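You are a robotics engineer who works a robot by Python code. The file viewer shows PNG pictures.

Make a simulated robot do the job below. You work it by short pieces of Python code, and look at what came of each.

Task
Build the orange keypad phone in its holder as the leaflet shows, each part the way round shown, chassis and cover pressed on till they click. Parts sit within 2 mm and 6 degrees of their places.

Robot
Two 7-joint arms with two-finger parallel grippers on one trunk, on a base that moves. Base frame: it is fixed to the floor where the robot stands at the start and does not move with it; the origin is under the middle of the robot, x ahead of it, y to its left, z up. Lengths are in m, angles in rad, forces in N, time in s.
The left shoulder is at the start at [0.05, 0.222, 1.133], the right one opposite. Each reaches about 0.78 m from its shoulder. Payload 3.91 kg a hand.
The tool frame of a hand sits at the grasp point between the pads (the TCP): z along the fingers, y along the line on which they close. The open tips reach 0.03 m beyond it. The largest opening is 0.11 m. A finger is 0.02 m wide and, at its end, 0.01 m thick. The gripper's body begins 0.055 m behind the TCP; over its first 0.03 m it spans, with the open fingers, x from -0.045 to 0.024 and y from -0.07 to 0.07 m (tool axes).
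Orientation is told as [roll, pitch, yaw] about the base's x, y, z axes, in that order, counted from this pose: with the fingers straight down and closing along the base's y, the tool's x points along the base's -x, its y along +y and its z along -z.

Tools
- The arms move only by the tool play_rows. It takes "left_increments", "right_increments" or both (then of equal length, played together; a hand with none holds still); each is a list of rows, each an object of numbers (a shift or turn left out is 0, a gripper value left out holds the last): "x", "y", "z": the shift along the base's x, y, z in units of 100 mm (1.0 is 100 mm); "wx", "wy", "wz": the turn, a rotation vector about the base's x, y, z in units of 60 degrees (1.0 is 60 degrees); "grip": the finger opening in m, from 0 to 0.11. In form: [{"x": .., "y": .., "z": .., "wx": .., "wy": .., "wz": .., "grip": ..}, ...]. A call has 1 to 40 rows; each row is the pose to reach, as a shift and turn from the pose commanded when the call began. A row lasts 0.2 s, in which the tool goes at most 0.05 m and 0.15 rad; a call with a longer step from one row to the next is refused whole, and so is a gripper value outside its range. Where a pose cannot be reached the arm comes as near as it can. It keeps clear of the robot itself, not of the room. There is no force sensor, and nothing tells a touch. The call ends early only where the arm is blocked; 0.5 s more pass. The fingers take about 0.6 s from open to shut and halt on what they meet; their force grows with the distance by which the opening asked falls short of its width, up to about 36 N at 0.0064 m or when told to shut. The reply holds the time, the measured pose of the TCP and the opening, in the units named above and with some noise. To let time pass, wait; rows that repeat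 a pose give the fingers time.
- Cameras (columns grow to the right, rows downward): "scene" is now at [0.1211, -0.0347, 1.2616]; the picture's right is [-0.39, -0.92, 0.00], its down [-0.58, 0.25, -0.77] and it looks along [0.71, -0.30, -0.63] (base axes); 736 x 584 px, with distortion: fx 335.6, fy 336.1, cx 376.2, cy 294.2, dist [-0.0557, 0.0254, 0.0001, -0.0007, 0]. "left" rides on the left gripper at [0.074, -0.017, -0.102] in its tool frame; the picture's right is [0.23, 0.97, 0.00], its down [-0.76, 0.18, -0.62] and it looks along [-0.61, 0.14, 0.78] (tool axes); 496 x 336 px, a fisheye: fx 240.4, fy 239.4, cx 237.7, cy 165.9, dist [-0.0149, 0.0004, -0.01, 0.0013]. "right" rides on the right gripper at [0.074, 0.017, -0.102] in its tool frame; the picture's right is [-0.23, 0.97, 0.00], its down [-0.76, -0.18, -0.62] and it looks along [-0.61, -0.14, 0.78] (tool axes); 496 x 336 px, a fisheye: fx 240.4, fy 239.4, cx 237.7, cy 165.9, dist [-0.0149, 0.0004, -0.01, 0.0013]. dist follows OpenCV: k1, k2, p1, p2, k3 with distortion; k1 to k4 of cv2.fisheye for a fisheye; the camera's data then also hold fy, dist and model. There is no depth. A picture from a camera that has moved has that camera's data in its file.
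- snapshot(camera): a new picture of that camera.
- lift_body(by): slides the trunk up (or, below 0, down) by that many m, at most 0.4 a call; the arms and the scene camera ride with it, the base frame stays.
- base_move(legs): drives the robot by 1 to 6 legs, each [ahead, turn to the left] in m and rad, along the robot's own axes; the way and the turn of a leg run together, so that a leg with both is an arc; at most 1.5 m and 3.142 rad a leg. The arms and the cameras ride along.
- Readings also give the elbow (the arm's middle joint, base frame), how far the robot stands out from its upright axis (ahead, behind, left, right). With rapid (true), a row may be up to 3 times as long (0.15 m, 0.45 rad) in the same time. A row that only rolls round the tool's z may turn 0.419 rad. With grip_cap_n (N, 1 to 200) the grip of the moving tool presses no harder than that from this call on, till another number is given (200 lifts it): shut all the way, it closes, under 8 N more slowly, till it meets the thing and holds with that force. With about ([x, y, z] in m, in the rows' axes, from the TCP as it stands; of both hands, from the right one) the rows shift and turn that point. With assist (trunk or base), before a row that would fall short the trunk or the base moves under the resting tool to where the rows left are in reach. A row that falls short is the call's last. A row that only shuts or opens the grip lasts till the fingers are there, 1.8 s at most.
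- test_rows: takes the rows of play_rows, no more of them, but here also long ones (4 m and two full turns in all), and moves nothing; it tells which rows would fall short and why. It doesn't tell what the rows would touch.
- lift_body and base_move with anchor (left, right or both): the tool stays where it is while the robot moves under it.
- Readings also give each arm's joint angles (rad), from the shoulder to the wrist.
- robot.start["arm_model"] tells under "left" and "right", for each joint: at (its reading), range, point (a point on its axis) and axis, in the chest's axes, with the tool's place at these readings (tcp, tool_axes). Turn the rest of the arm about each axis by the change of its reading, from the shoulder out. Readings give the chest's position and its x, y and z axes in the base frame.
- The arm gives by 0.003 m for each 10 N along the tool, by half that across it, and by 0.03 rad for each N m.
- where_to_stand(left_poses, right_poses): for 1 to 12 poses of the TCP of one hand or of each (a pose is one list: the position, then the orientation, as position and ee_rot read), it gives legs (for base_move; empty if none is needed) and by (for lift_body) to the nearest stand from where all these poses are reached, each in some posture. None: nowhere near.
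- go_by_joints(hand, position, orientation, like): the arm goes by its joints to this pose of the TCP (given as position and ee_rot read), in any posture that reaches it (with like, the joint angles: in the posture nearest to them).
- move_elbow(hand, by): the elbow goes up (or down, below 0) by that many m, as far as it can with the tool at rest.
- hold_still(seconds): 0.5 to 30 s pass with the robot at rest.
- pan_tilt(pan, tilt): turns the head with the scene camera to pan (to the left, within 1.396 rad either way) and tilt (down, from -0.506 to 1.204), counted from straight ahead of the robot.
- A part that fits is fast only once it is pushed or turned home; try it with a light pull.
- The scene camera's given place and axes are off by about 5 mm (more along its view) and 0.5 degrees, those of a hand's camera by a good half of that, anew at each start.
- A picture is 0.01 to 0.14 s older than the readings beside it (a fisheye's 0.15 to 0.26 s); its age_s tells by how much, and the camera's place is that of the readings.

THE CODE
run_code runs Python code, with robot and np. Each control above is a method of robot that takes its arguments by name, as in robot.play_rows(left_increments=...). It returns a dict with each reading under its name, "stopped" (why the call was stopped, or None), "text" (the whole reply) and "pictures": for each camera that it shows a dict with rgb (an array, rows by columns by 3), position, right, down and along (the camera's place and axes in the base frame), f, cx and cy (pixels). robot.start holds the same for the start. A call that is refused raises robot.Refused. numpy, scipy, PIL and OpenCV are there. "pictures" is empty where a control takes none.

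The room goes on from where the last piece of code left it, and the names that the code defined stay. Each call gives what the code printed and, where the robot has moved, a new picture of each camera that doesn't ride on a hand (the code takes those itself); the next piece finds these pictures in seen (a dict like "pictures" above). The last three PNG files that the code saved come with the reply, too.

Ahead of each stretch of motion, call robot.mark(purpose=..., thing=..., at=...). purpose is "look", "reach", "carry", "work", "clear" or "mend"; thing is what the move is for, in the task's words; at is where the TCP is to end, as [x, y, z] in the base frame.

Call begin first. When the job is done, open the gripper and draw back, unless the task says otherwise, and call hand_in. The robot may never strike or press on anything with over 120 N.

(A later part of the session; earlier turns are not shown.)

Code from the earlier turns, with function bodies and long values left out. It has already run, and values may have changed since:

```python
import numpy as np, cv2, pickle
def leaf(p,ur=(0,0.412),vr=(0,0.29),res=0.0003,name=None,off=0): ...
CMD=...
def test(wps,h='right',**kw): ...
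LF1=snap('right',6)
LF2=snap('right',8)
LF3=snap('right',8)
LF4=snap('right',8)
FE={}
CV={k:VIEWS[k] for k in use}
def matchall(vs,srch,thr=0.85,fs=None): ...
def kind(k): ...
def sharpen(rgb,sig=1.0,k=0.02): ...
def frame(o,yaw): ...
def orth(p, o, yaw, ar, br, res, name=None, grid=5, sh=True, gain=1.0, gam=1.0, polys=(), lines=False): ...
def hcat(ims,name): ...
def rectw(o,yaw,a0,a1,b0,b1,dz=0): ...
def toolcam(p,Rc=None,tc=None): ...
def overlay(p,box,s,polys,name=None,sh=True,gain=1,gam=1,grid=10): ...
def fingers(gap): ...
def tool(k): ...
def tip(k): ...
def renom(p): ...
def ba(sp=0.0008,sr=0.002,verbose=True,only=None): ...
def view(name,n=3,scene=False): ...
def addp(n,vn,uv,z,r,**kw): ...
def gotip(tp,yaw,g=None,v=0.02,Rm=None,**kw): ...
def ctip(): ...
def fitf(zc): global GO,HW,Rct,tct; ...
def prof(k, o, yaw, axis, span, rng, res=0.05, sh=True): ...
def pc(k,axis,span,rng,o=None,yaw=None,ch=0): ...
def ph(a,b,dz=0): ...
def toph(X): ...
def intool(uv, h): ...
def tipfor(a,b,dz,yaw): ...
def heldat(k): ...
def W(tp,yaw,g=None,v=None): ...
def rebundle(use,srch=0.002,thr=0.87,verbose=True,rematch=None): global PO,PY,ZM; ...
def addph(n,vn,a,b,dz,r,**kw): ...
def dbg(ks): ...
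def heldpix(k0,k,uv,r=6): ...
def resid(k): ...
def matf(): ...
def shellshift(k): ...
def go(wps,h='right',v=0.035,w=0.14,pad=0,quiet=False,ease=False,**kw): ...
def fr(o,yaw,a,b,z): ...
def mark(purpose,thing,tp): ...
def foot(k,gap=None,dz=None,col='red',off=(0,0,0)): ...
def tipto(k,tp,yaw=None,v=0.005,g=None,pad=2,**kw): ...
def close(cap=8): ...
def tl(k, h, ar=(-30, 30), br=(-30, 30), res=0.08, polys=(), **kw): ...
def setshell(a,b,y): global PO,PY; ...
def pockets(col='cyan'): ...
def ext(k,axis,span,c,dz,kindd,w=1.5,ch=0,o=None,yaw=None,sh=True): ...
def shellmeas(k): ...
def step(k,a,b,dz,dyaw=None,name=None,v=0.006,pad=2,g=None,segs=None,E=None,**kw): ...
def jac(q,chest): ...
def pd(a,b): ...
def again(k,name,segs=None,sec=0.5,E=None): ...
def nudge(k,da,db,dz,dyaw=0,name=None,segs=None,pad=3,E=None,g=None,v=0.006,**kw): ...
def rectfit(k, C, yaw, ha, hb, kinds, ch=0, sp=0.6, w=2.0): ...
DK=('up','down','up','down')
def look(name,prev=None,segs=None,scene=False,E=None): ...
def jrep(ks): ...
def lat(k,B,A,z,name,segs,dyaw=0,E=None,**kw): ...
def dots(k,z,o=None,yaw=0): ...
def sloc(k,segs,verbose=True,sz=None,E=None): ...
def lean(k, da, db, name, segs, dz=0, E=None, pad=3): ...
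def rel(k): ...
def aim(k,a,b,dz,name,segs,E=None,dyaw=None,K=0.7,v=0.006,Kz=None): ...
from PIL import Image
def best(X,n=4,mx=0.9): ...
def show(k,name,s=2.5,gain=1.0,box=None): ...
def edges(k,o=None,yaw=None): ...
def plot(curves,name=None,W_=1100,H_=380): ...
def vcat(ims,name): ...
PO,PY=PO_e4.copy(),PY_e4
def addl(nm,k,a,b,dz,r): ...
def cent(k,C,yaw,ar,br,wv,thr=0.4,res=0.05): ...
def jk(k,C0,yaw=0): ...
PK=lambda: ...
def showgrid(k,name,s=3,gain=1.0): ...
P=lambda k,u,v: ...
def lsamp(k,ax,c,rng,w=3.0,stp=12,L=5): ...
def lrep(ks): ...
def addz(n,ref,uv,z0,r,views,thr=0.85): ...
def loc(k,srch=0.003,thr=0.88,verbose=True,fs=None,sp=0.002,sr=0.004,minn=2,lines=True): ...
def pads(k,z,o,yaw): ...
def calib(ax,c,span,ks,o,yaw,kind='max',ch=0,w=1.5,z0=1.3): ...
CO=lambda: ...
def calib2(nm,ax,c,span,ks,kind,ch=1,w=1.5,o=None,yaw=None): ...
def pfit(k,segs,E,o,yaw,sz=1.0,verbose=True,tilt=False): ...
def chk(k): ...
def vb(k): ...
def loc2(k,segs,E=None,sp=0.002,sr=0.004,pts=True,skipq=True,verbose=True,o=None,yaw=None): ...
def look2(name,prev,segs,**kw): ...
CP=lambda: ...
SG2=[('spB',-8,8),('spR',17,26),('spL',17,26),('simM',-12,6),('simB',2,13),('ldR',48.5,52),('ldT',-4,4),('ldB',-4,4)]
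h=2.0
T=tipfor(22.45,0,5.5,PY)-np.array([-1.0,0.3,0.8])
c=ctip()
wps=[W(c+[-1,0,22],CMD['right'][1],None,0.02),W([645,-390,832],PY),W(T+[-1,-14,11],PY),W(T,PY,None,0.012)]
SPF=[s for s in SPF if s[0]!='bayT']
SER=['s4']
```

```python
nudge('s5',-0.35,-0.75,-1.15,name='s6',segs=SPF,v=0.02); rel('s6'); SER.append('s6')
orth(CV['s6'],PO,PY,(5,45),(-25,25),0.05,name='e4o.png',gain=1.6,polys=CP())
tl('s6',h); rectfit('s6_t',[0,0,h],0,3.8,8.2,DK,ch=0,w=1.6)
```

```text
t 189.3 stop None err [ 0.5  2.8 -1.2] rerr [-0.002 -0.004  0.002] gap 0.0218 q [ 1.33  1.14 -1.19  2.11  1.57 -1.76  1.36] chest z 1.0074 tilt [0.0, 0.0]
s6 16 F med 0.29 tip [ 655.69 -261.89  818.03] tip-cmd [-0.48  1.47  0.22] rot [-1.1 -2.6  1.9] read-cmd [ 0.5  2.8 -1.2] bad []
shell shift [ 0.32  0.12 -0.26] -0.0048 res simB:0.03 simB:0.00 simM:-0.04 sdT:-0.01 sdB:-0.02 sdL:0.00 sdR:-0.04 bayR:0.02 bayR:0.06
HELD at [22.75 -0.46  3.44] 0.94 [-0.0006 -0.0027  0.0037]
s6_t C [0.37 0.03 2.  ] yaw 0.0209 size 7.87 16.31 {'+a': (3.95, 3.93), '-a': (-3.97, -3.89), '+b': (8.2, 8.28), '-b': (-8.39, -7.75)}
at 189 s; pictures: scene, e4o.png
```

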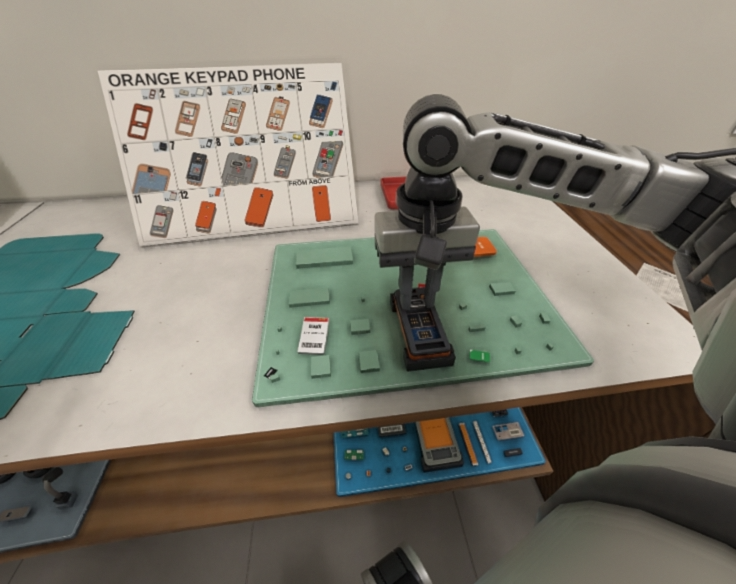

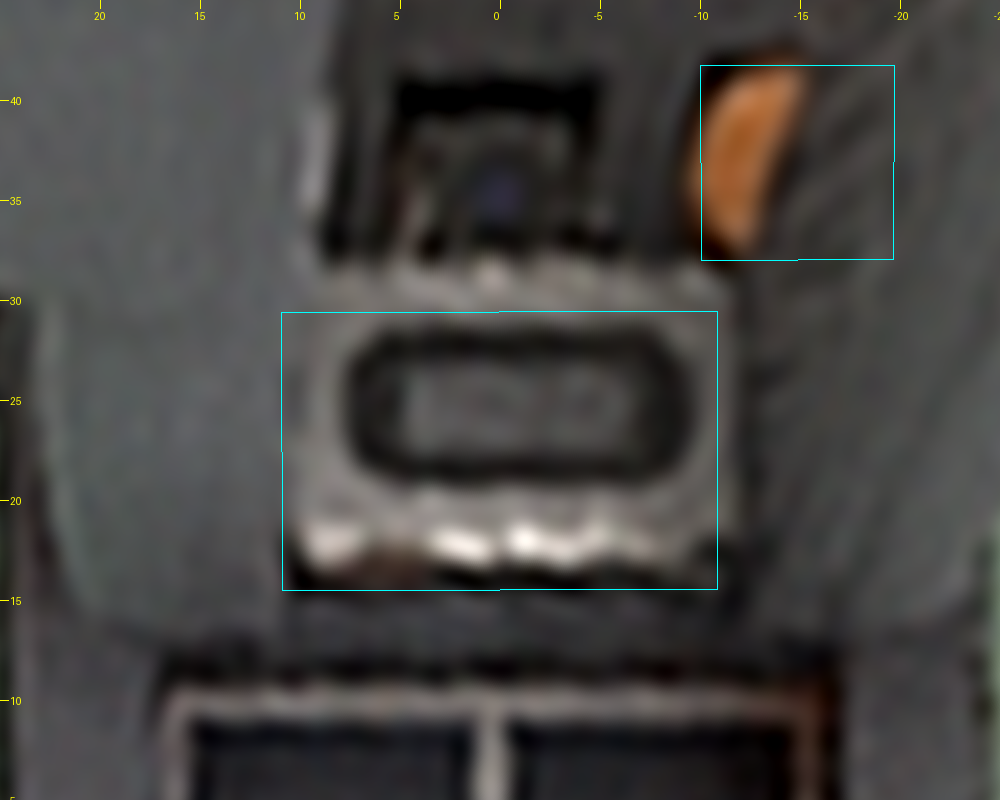

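```python
nudge('s6',0,0.25,-1.06,name='s7',segs=SPF,v=0.02); rel('s7'); SER.append('s7')
orth(CV['s7'],PO,PY,(5,45),(-25,25),0.05,name='e4o.png',gain=1.6,polys=CP())
tl('s7',h); rectfit('s7_t',[0,0,h],0,3.8,8.2,DK,ch=0,w=1.6)
```

```text
t 190.2 stop None err [ 0.3  2.  -0.6] rerr [-0.002 -0.004  0.002] gap 0.0218 q [ 1.33  1.15 -1.19  2.12  1.57 -1.76  1.36] chest z 1.0074 tilt [-0.0001, 0.0002]
s7 15 F med 0.29 tip [ 655.55 -262.31  817.68] tip-cmd [-0.66  0.81  0.93] rot [ 0.  -3.2  2.3] read-cmd [ 0.3  2.  -0.6] bad []
shell shift [ 0.32 -0.14 -0.29] -0.0076 res simB:0.04 simB:-0.03 simM:-0.02 sdT:-0.00 sdB:-0.01 sdL:0.00 sdR:-0.06 bayR:0.02 bayR:0.06
HELD at [22.69 -0.58  3.12] 0.62 [ 0.0006 -0.0031  0.0069]
s7_t C [ 0.46 -0.04  2.  ] yaw 0.0198 size 7.86 16.65 {'+a': (3.95, 3.91), '-a': (-3.95, -3.91), '+b': (8.28, 8.38), '-b': (-8.43, -8.21)}
at 190 s; pictures: scene, e4o.png
```

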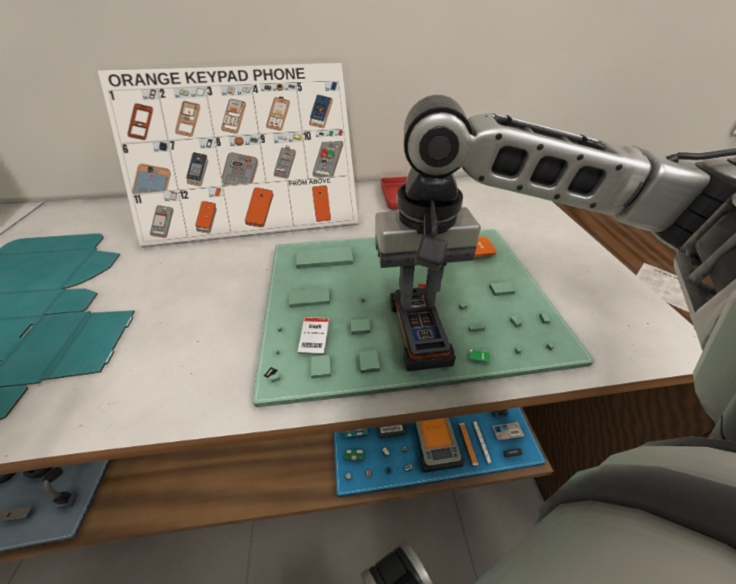

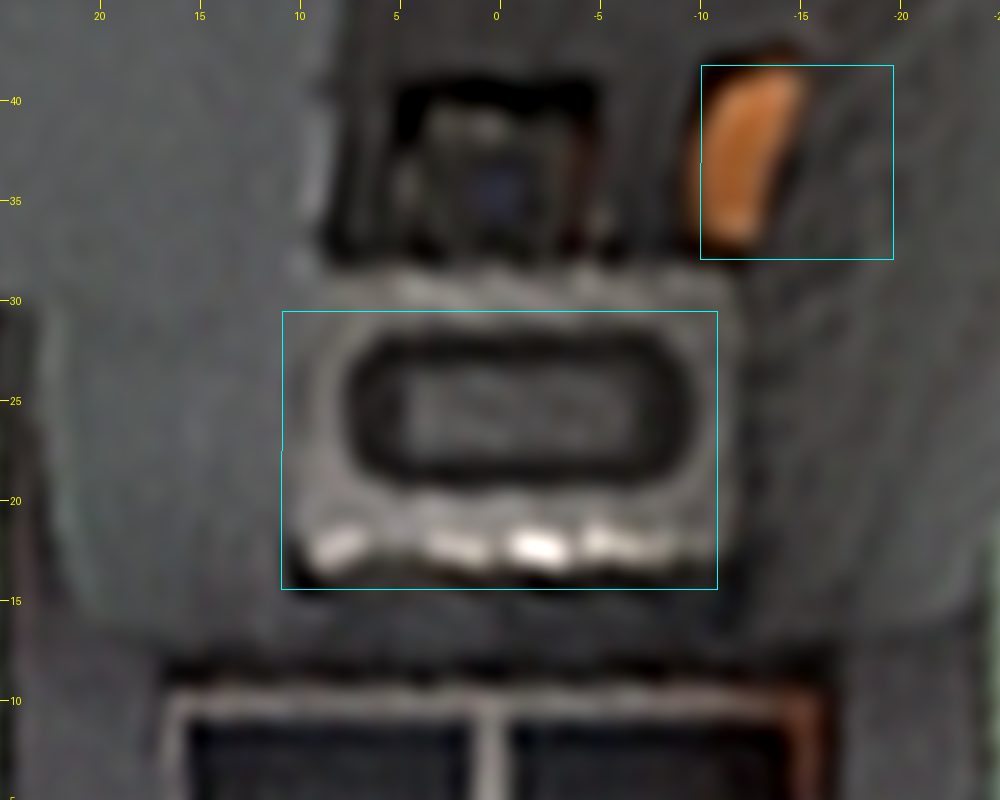

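```python
mark('clear','speaker',ctip())
go([W(ctip()+[0,0.2,0.6],CMD['right'][1],0.0265)],pad=2)
look('s8','s7',SPF)
orth(CV['s8'],PO,PY,(5,45),(-25,25),0.05,name='e4o.png',gain=1.6,polys=CP())
C_,y_,_,_=rectfit('s8',ph(22.45,0,0),PY,3.8,8.2,DK,ch=0,w=1.6); print(toph(C_),y_-PY)
```

```text
t 191.5 stop None err [-1.7  0.5 -1. ] rerr [-0.002 -0.004  0.002] gap 0.0267 q [ 1.33  1.15 -1.19  2.12  1.57 -1.76  1.36] chest z 1.0074 tilt [0.0, 0.0]
s8 15 F med 0.28 tip [ 655.22 -262.38  817.58] tip-cmd [-0.99  0.53  0.23] rot [-0.2 -2.9  2.1] read-cmd [-1.7  0.5 -1. ] bad []
shell shift [ 0.33 -0.3  -0.3 ] -0.0092 res simB:0.02 simB:-0.00 simM:-0.02 sdT:-0.02 sdB:0.00 sdL:0.02 sdR:-0.04 bayR:0.00 bayR:0.04
HELD at [22.37 -0.52  3.03] 0.53 [ 0.0003 -0.0029  0.0082]
s8 C [ 655.48 -261.99  817.05] yaw -0.1787 size 7.84 16.1 {'+a': (3.92, 3.9), '-a': (-3.96, -3.9), '+b': (8.06, 8.06), '-b': (-8.04, -8.04)}
[22.4599907  -0.08000931  0.        ] -0.001073189881244857
at 192 s; pictures: scene, e4o.png
```

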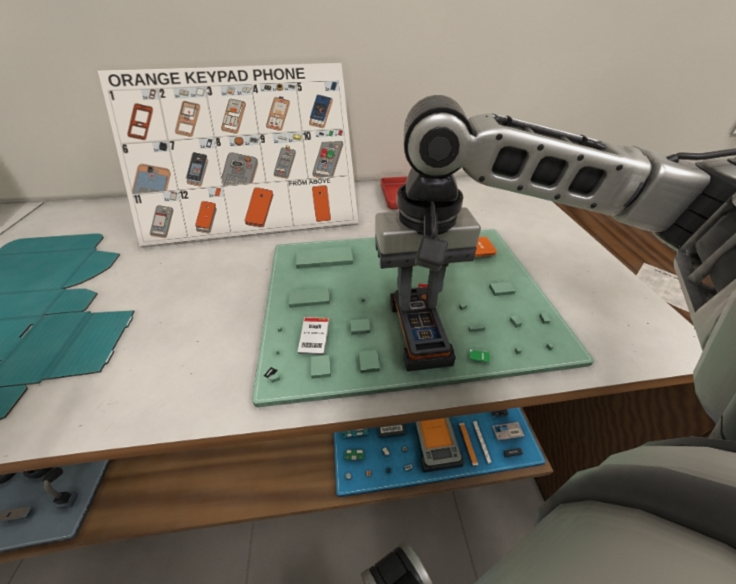

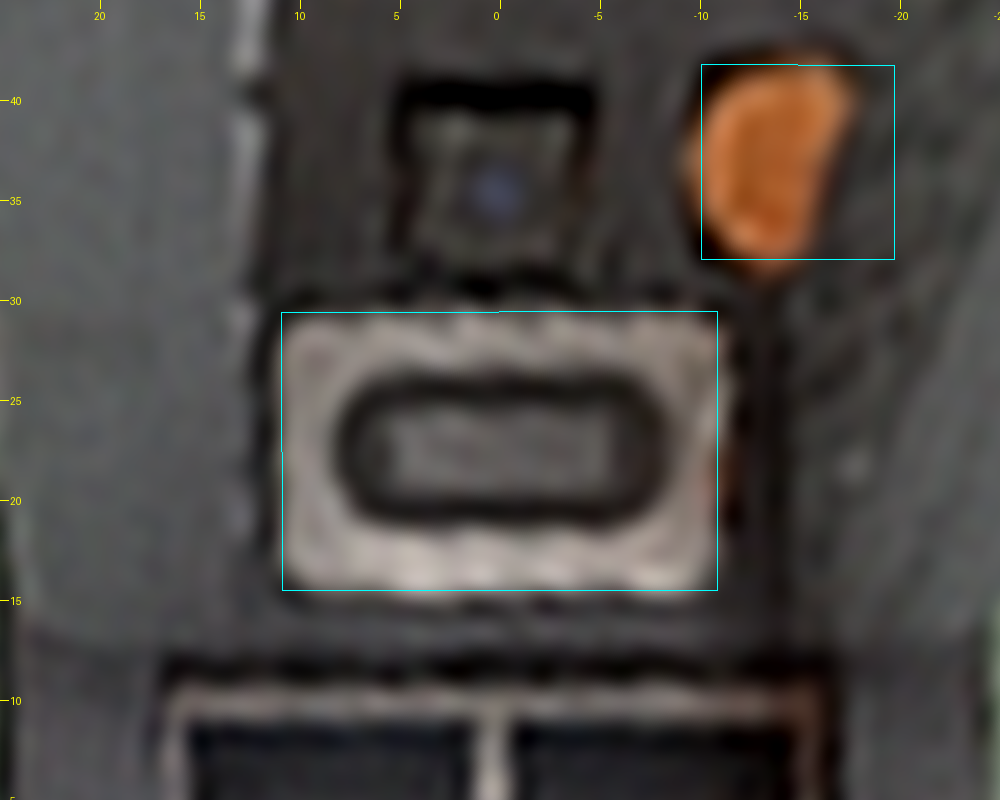

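```python
ims=[]
for X,R_ in [((832.5,-298.5,793),22),((832.2,-423,793),11)]:
    bs=best(X,40); seen_=set(); ks=[]
    for a,k,u in bs:
        if k[0] in seen_ or u[1]>180 or k.endswith('_s'): continue
        seen_.add(k[0]); ks.append(k)
    row=[]
    for k in ks[:5]:
        c_=np.array(X)-CV[k]['position']*1000; print(k,(c_[:2]/-c_[2]).round(2),end='; ')
        row.append(orth(CV[k],np.array(X)/1000,0,(-R_,R_),(-R_,R_),R_/190,gain=1.1,grid=5 if R_>15 else 2))
    hcat(row,'tmp.png'); ims.append(Image.open('tmp.png').copy()); print()
vcat(ims,'vs.png')
ims=[leaf(L_,(0.25,0.415),(0.085,0.18),0.00012) for L_ in [LF4,LF2]]
vcat(ims,'lf9.png')
ims=[leaf(CV[k],(0.25,0.415),(0.085,0.18),0.00012) for k in ['h1','h2']]
vcat(ims,'lf9b.png')
```

```text
j2 [ 0.55 -0.72]; l6 [1.33 0.18]; d3 [1.32 0.2 ]; 
n1b [ 1.21 -0.29]; l2 [1.64 0.2 ];
at 192 s; pictures: vs.png, lf9.png, lf9b.png
```

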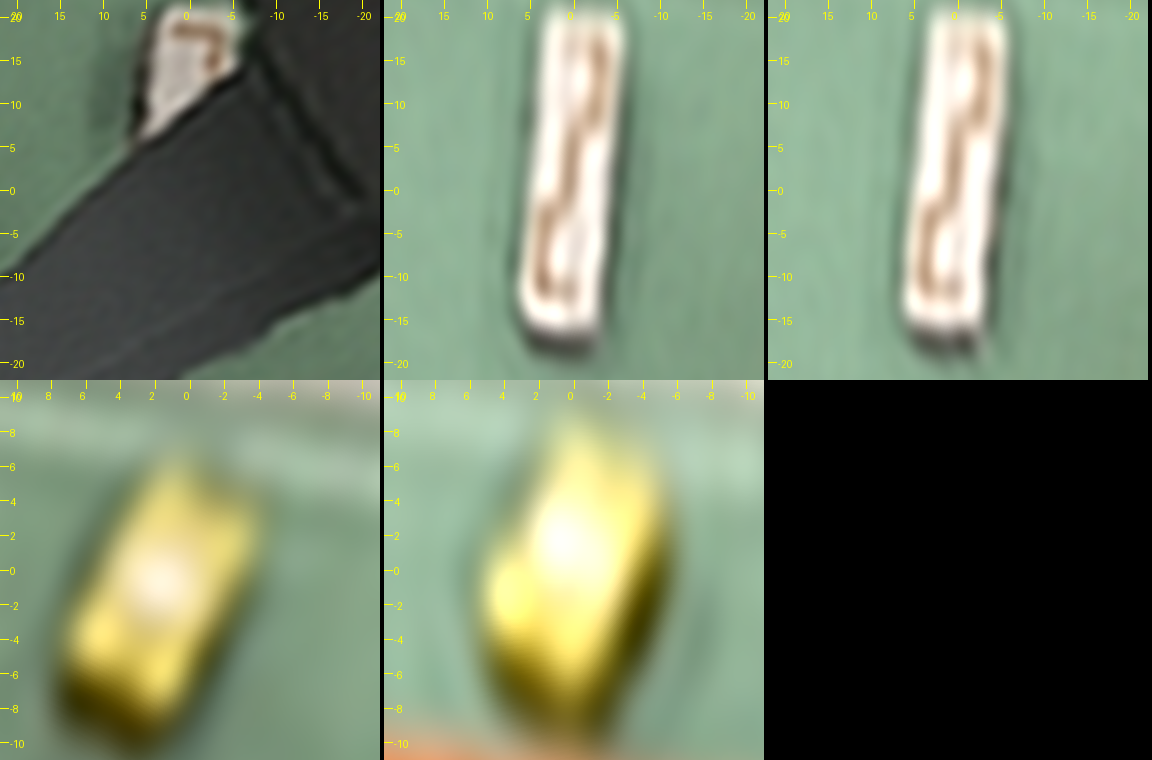

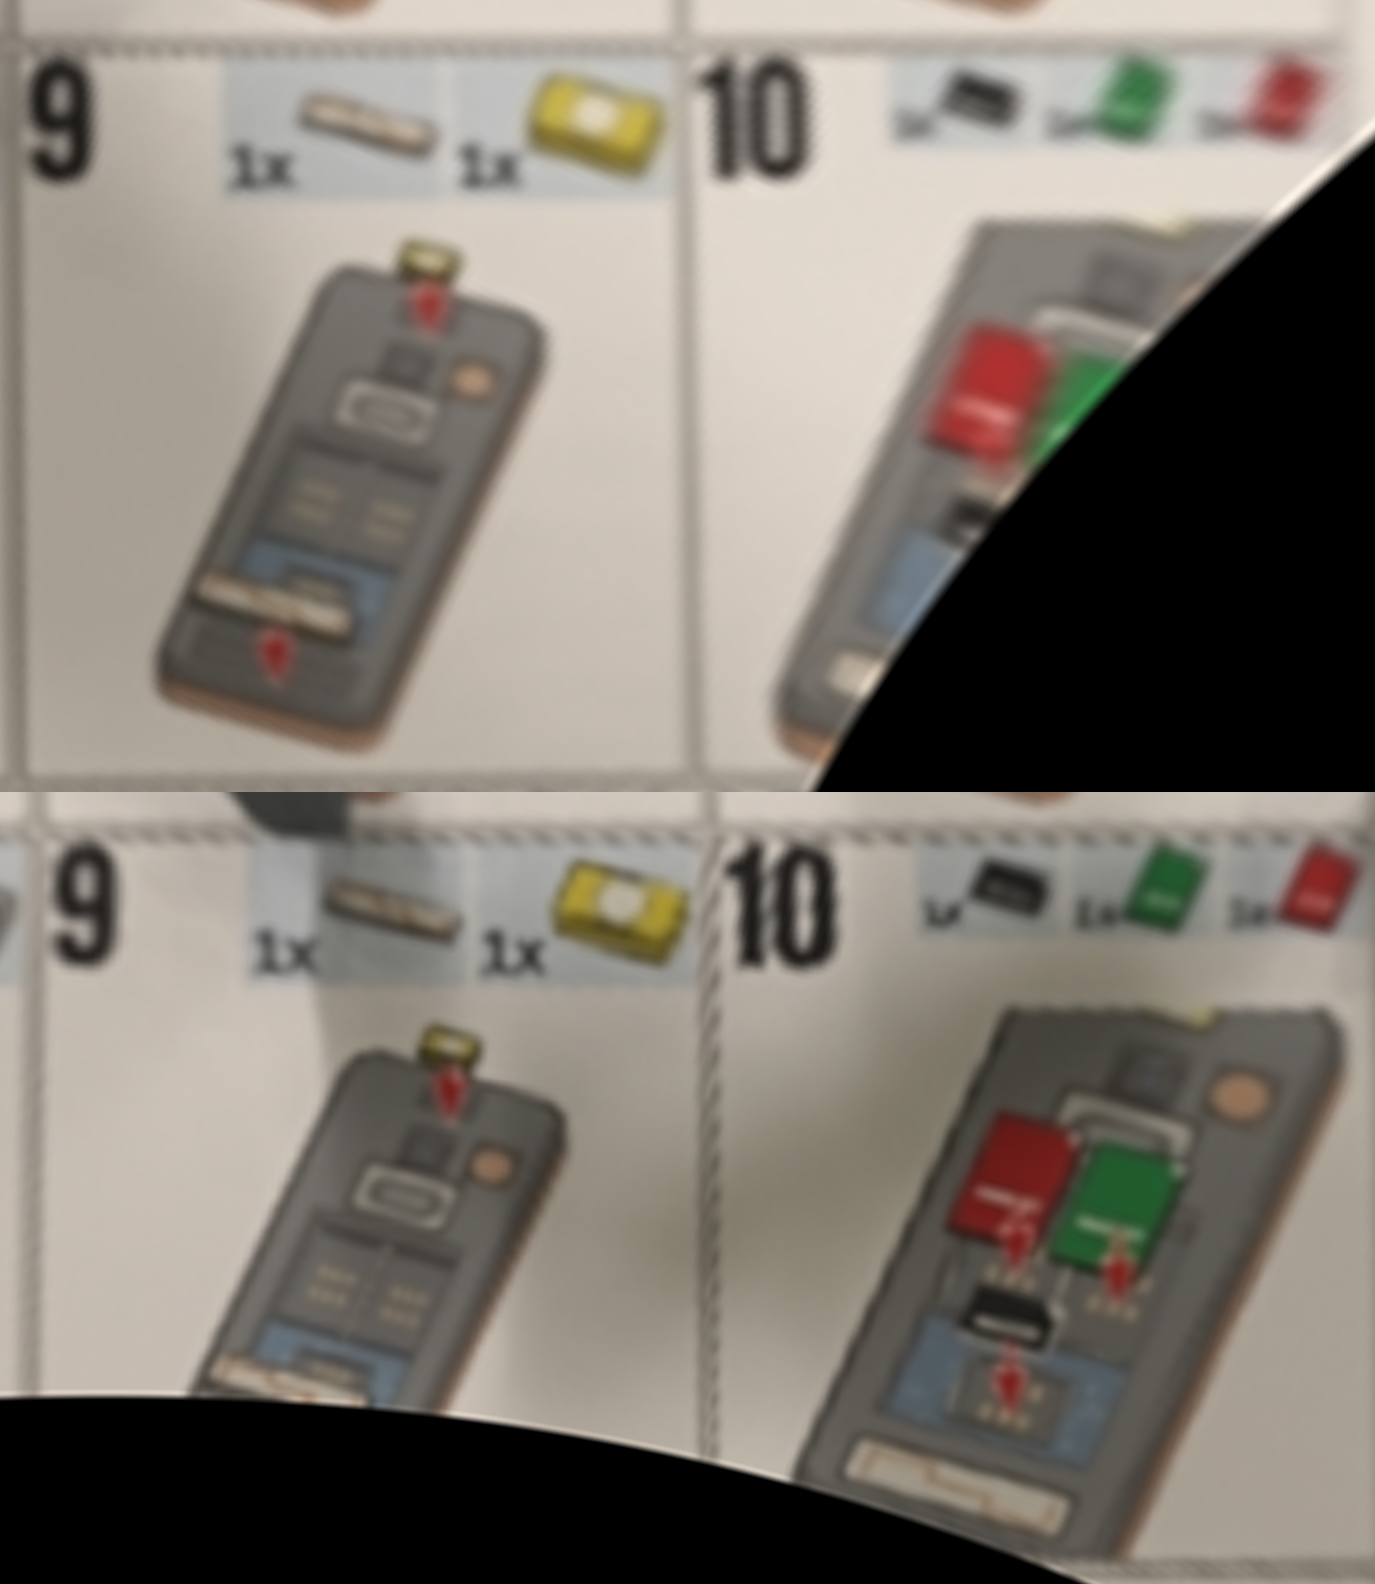

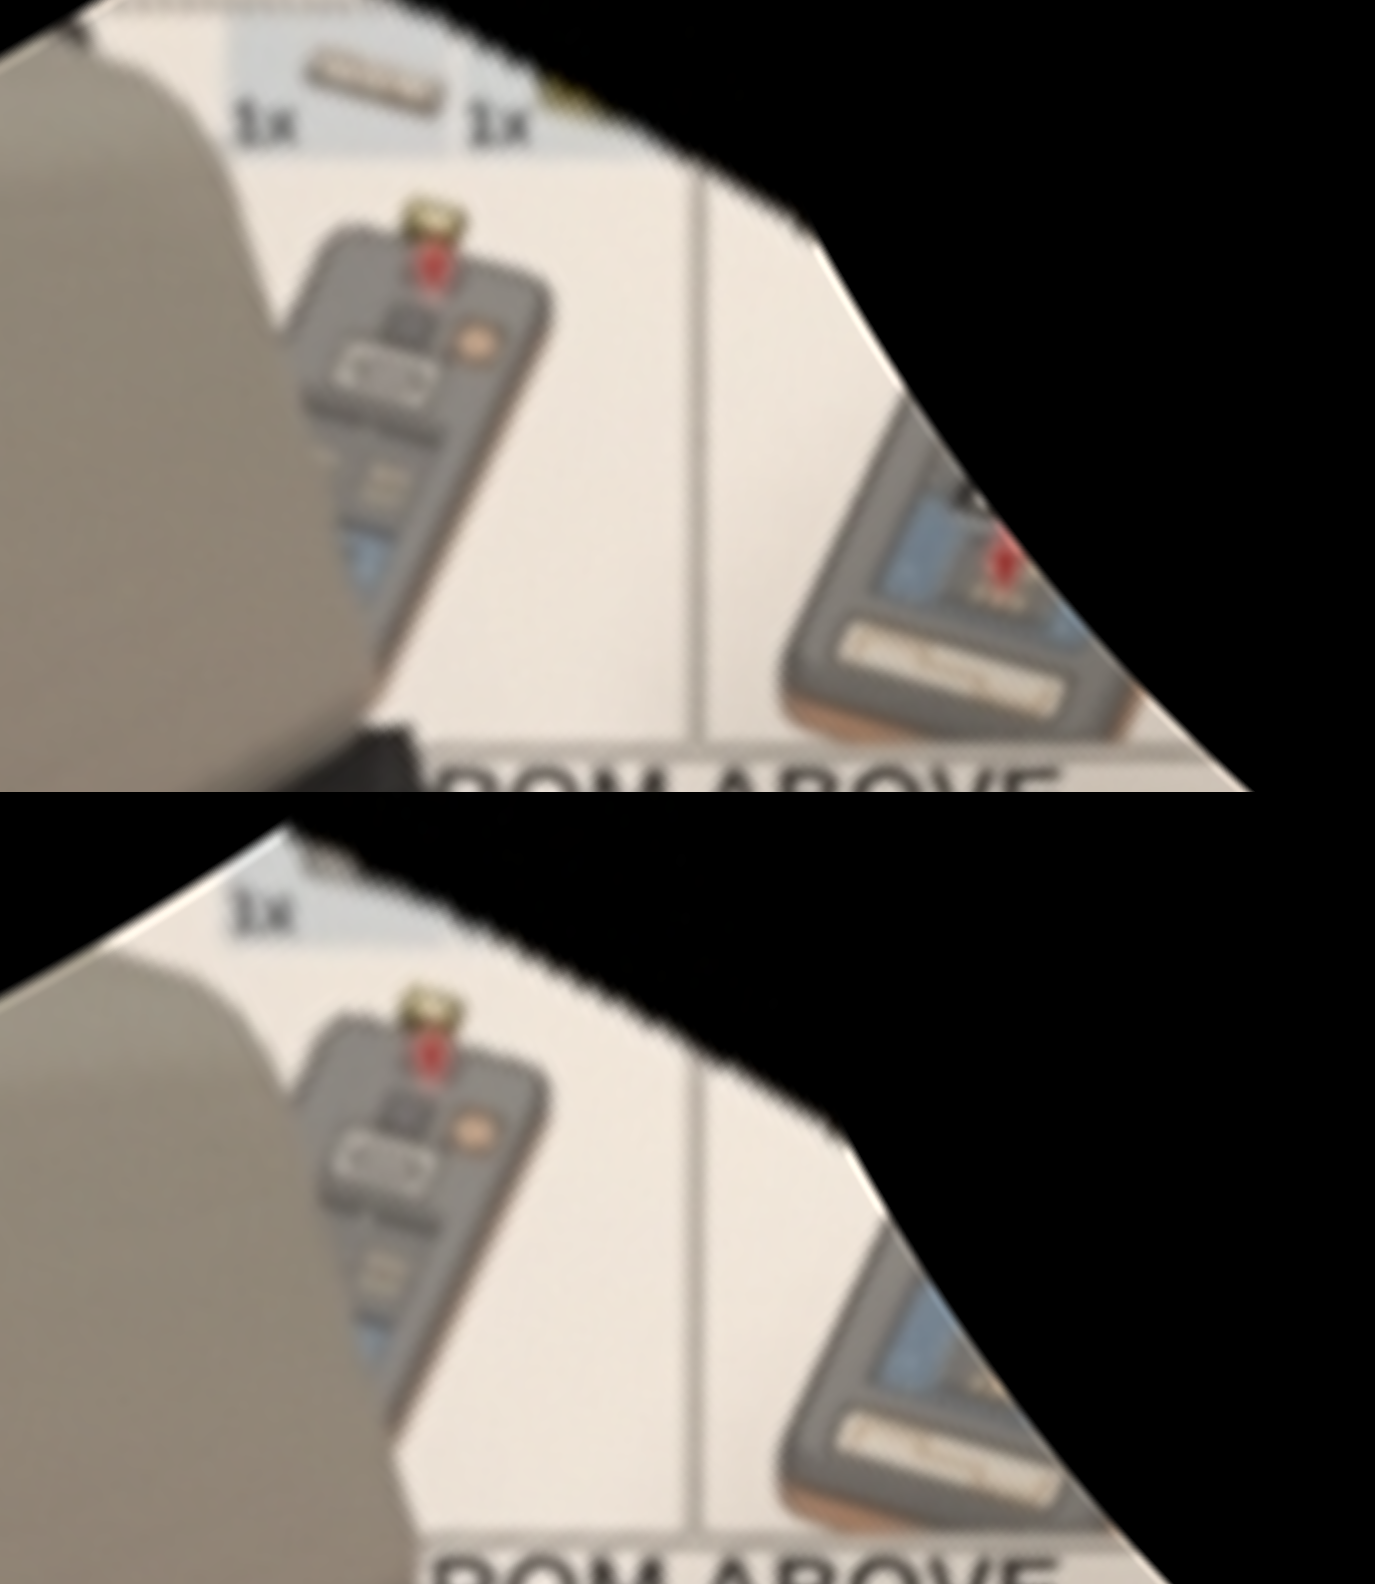

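```python
yw=1.486; Ca=np.array([835.3,-298.1,793.0]); T=np.array([Ca[0],Ca[1],802])+[1.2,0.3,0]
c=ctip()
wps=[W(c+[0,0,9],CMD['right'][1],0.0265,0.015),W([745,-282,834],0.65,0.043),W(T+[-7,1,14],yw,0.043),W(T,yw,None,0.015)]
print(test(wps))
mark('reach','antenna',[T[0],T[1],790.5])
r=go(wps,pad=2,grip_cap_n=20)
look('a1')
showgrid('a1','e1.png',2.5)
orth(CV['a1'],Ca/1000,yw,(-20,25),(-40,40),0.08,name='e1o.png',polys=foot('a1',dz=793),gain=1.1)
```

```text
every row is in reach
t 195.0 stop None err [-0.9 -0.2 -0.7] rerr [-0.002  0.     0.003] gap 0.0429 q [ 1.41  0.84 -1.25  1.24  1.4  -1.73 -0.87] chest z 1.0073 tilt [0.0, 0.0]
a1 1 K med 0.0 tip [ 834.77 -297.63  801.73] tip-cmd [-1.73  0.17 -0.27] rot [-0.4  0.8  1.9] read-cmd [-0.9 -0.2 -0.7] bad []
at 195 s; pictures: scene, e1.png, e1o.png
```

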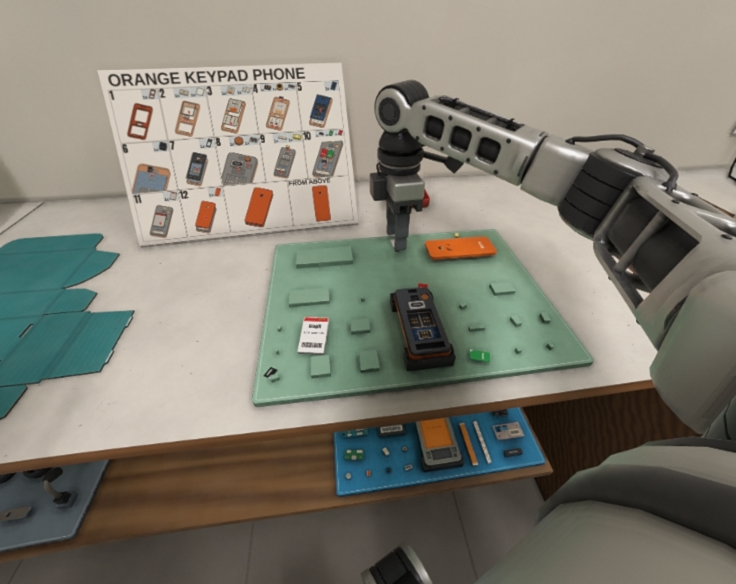

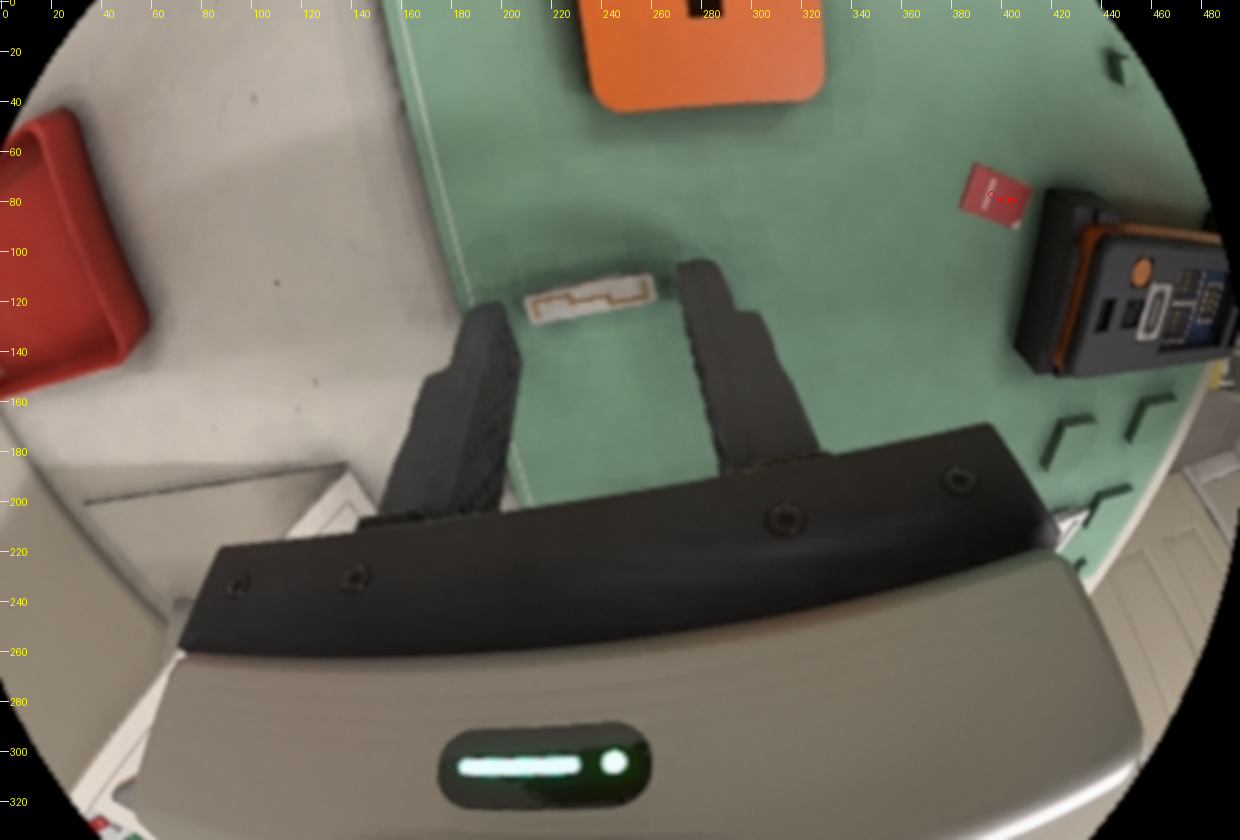

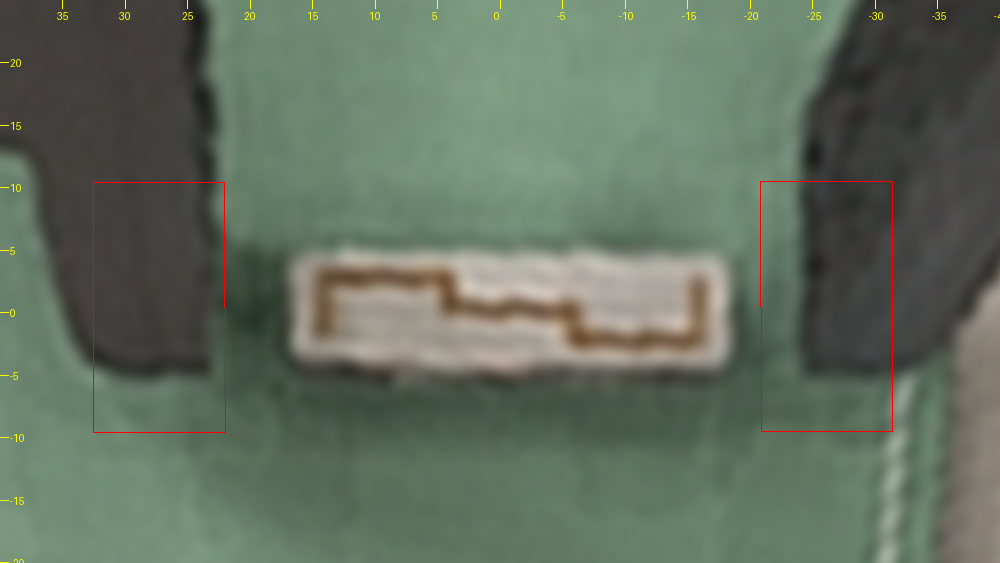

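```python
import inspect
showgrid('a1','a1.png',2.5)
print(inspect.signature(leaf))
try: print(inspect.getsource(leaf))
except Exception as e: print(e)
print(LF1,LF2,LF3,LF4)
print({n:(np.round(F['X']*1000,1) if 'X' in F else F) for n,F in FE.items() if not F.get('gone')})
```

```text
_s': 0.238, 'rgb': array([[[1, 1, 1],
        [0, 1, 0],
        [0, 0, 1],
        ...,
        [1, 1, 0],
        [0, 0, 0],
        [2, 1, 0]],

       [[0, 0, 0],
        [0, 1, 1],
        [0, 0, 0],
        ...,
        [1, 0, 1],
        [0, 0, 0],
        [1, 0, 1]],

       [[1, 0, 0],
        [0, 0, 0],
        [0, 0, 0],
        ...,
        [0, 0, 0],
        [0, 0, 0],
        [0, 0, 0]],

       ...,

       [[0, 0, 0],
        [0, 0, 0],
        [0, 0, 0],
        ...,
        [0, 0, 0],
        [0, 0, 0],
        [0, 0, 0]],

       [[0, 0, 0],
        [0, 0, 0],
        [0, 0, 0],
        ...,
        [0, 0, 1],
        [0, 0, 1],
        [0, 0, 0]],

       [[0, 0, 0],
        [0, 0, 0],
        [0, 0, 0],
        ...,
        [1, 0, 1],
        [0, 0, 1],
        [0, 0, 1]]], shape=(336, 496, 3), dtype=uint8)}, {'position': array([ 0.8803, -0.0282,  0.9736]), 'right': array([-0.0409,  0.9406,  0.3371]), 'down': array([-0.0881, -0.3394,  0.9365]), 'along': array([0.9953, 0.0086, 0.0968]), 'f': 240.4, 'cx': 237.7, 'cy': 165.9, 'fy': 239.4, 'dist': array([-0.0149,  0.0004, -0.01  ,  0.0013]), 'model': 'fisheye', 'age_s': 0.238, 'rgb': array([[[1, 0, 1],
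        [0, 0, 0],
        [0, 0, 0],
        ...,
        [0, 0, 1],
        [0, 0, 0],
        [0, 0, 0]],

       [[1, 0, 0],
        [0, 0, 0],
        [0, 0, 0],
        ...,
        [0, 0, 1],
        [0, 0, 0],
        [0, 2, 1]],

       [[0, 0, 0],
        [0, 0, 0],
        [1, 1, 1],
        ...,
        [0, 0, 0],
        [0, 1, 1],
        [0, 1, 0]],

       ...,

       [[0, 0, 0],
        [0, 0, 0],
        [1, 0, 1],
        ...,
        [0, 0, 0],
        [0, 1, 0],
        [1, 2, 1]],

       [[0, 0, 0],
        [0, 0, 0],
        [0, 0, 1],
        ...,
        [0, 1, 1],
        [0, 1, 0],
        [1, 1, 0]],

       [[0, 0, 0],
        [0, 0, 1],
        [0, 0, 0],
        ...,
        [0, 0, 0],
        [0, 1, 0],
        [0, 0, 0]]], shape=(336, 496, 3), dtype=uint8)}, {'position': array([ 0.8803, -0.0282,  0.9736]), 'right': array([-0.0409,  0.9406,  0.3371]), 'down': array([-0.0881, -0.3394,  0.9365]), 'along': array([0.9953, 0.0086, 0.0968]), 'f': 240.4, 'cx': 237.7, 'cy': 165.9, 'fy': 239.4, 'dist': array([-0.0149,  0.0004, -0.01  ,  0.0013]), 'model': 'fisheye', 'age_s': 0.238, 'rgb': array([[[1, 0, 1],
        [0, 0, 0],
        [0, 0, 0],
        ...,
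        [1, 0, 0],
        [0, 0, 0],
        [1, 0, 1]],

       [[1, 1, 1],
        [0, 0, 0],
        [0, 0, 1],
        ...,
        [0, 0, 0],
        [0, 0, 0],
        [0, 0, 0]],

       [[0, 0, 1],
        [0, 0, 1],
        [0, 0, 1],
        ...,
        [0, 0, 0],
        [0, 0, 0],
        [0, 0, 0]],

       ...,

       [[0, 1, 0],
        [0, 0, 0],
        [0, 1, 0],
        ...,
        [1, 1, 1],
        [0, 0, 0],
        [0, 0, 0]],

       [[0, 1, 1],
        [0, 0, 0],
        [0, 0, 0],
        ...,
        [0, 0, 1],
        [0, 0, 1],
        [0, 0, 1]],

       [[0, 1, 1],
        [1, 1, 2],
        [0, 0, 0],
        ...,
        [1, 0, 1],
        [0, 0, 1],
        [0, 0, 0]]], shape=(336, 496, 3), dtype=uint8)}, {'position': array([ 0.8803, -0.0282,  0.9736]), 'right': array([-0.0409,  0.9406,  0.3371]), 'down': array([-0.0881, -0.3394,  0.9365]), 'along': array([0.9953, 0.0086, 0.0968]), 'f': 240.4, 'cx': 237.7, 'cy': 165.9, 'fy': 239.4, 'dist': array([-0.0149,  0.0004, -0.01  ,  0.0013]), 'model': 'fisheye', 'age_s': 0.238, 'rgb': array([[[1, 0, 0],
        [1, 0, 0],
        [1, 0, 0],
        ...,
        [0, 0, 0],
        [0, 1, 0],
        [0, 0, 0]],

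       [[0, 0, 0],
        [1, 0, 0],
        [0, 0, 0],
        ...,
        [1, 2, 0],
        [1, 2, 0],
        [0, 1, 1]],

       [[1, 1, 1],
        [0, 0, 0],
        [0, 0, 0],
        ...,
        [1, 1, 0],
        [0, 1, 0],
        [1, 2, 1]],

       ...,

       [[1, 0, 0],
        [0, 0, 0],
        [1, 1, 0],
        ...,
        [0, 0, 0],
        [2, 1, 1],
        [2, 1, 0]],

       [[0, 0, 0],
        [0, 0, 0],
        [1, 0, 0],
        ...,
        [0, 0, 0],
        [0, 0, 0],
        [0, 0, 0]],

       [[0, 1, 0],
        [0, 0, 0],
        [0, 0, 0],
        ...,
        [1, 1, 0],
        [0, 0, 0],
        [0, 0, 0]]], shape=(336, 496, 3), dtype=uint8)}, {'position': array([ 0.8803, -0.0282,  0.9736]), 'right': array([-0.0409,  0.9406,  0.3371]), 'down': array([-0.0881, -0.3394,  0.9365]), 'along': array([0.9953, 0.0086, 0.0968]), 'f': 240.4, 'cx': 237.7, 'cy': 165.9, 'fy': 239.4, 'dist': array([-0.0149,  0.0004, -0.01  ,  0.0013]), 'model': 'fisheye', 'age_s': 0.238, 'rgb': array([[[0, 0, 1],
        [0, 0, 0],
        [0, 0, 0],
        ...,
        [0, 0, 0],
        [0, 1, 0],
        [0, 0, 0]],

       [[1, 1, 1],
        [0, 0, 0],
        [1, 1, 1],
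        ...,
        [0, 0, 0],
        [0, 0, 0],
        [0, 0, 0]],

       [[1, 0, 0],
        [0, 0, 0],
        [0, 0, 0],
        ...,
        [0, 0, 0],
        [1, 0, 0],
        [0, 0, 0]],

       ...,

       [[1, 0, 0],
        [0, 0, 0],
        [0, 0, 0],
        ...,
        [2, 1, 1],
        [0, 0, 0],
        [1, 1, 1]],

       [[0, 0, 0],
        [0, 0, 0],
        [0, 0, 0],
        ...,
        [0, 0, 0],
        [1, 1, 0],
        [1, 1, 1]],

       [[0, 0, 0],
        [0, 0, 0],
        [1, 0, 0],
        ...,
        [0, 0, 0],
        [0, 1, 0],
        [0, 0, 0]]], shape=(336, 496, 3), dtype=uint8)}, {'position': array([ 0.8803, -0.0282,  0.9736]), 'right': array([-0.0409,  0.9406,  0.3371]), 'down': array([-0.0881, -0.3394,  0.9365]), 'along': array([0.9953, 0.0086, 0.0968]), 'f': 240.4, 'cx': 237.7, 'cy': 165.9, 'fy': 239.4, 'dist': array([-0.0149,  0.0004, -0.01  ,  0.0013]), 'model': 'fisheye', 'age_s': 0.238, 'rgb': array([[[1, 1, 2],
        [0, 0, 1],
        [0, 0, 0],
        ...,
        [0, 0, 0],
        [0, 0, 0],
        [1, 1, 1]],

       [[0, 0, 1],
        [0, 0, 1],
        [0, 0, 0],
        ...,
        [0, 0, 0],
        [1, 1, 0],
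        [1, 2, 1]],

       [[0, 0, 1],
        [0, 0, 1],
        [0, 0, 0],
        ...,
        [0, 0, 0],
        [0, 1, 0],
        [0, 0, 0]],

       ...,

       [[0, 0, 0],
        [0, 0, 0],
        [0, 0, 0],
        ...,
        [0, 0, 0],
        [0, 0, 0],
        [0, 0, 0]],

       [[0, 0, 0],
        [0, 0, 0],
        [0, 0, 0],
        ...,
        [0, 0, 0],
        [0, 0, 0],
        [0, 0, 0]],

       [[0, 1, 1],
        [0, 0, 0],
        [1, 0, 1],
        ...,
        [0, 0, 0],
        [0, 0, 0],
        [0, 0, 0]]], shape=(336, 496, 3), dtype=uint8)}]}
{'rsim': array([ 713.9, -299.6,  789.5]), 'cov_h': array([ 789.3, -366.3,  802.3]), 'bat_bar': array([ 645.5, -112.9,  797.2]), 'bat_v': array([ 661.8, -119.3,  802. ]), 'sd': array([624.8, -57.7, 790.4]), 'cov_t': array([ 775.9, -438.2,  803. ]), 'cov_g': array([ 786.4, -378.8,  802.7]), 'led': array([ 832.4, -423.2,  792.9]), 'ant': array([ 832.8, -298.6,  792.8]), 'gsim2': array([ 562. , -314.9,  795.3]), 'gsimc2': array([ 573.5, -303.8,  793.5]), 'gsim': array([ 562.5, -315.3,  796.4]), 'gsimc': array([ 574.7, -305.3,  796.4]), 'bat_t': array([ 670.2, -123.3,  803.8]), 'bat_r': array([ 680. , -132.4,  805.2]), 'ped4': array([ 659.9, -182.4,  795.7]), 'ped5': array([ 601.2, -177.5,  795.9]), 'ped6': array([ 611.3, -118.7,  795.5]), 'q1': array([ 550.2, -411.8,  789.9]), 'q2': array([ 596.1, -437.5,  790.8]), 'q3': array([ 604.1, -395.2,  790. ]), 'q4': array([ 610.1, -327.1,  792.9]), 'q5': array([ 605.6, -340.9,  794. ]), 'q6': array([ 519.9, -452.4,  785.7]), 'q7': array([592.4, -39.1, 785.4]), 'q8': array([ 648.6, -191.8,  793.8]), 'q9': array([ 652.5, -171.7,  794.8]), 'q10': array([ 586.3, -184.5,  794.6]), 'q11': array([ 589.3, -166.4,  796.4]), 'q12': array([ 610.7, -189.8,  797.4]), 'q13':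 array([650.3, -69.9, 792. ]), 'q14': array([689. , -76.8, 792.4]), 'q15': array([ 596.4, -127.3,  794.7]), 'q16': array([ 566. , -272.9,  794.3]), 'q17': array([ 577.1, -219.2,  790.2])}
at 195 s; pictures: a1.png
```

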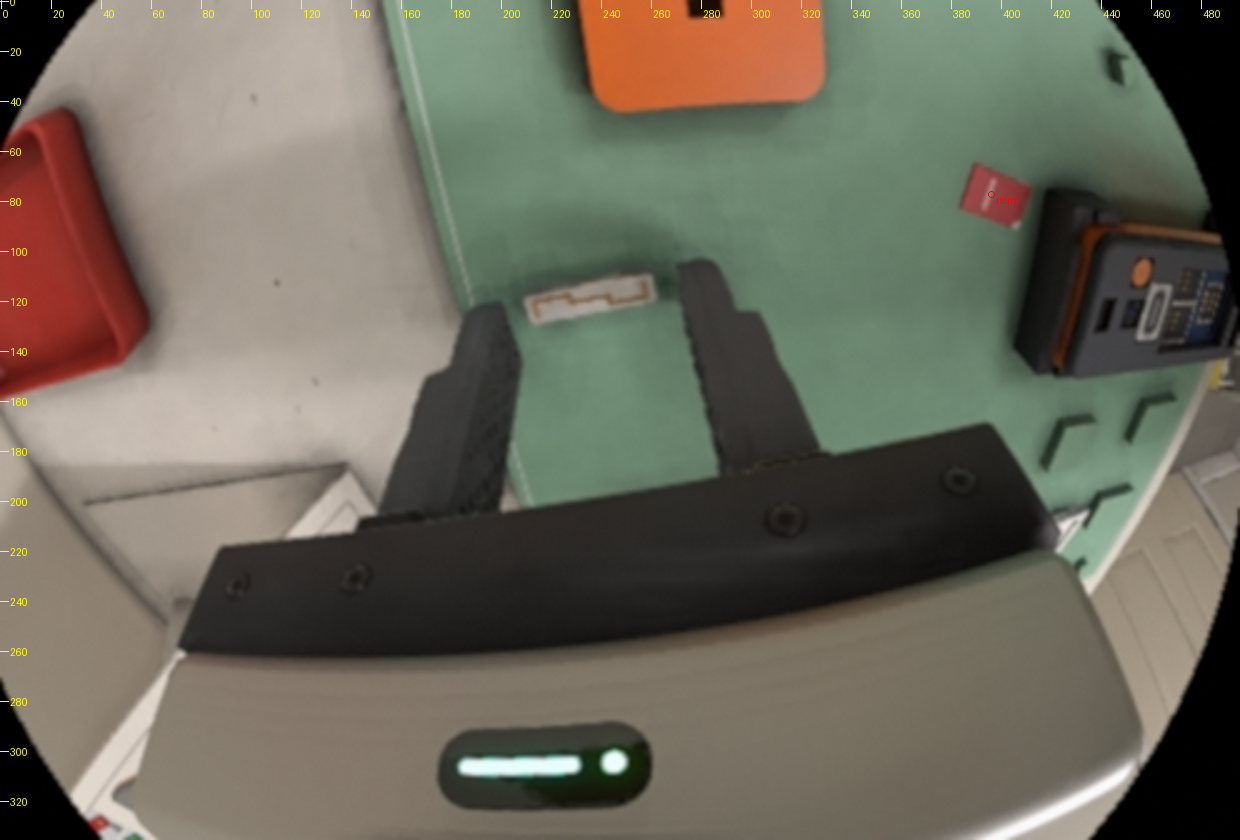

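View lfall.png

```text
The path lfall.png is not an absolute path, it should start with `/`. Maybe you meant /lfall.png?
```

```python
for a,b in (('lfall.png','x1.png'),('lf9.png','x2.png'),('lf9b.png','x3.png')):
    Image.open(a).save(b)
```

```text
at 195 s; pictures: x1.png, x2.png, x3.png
```

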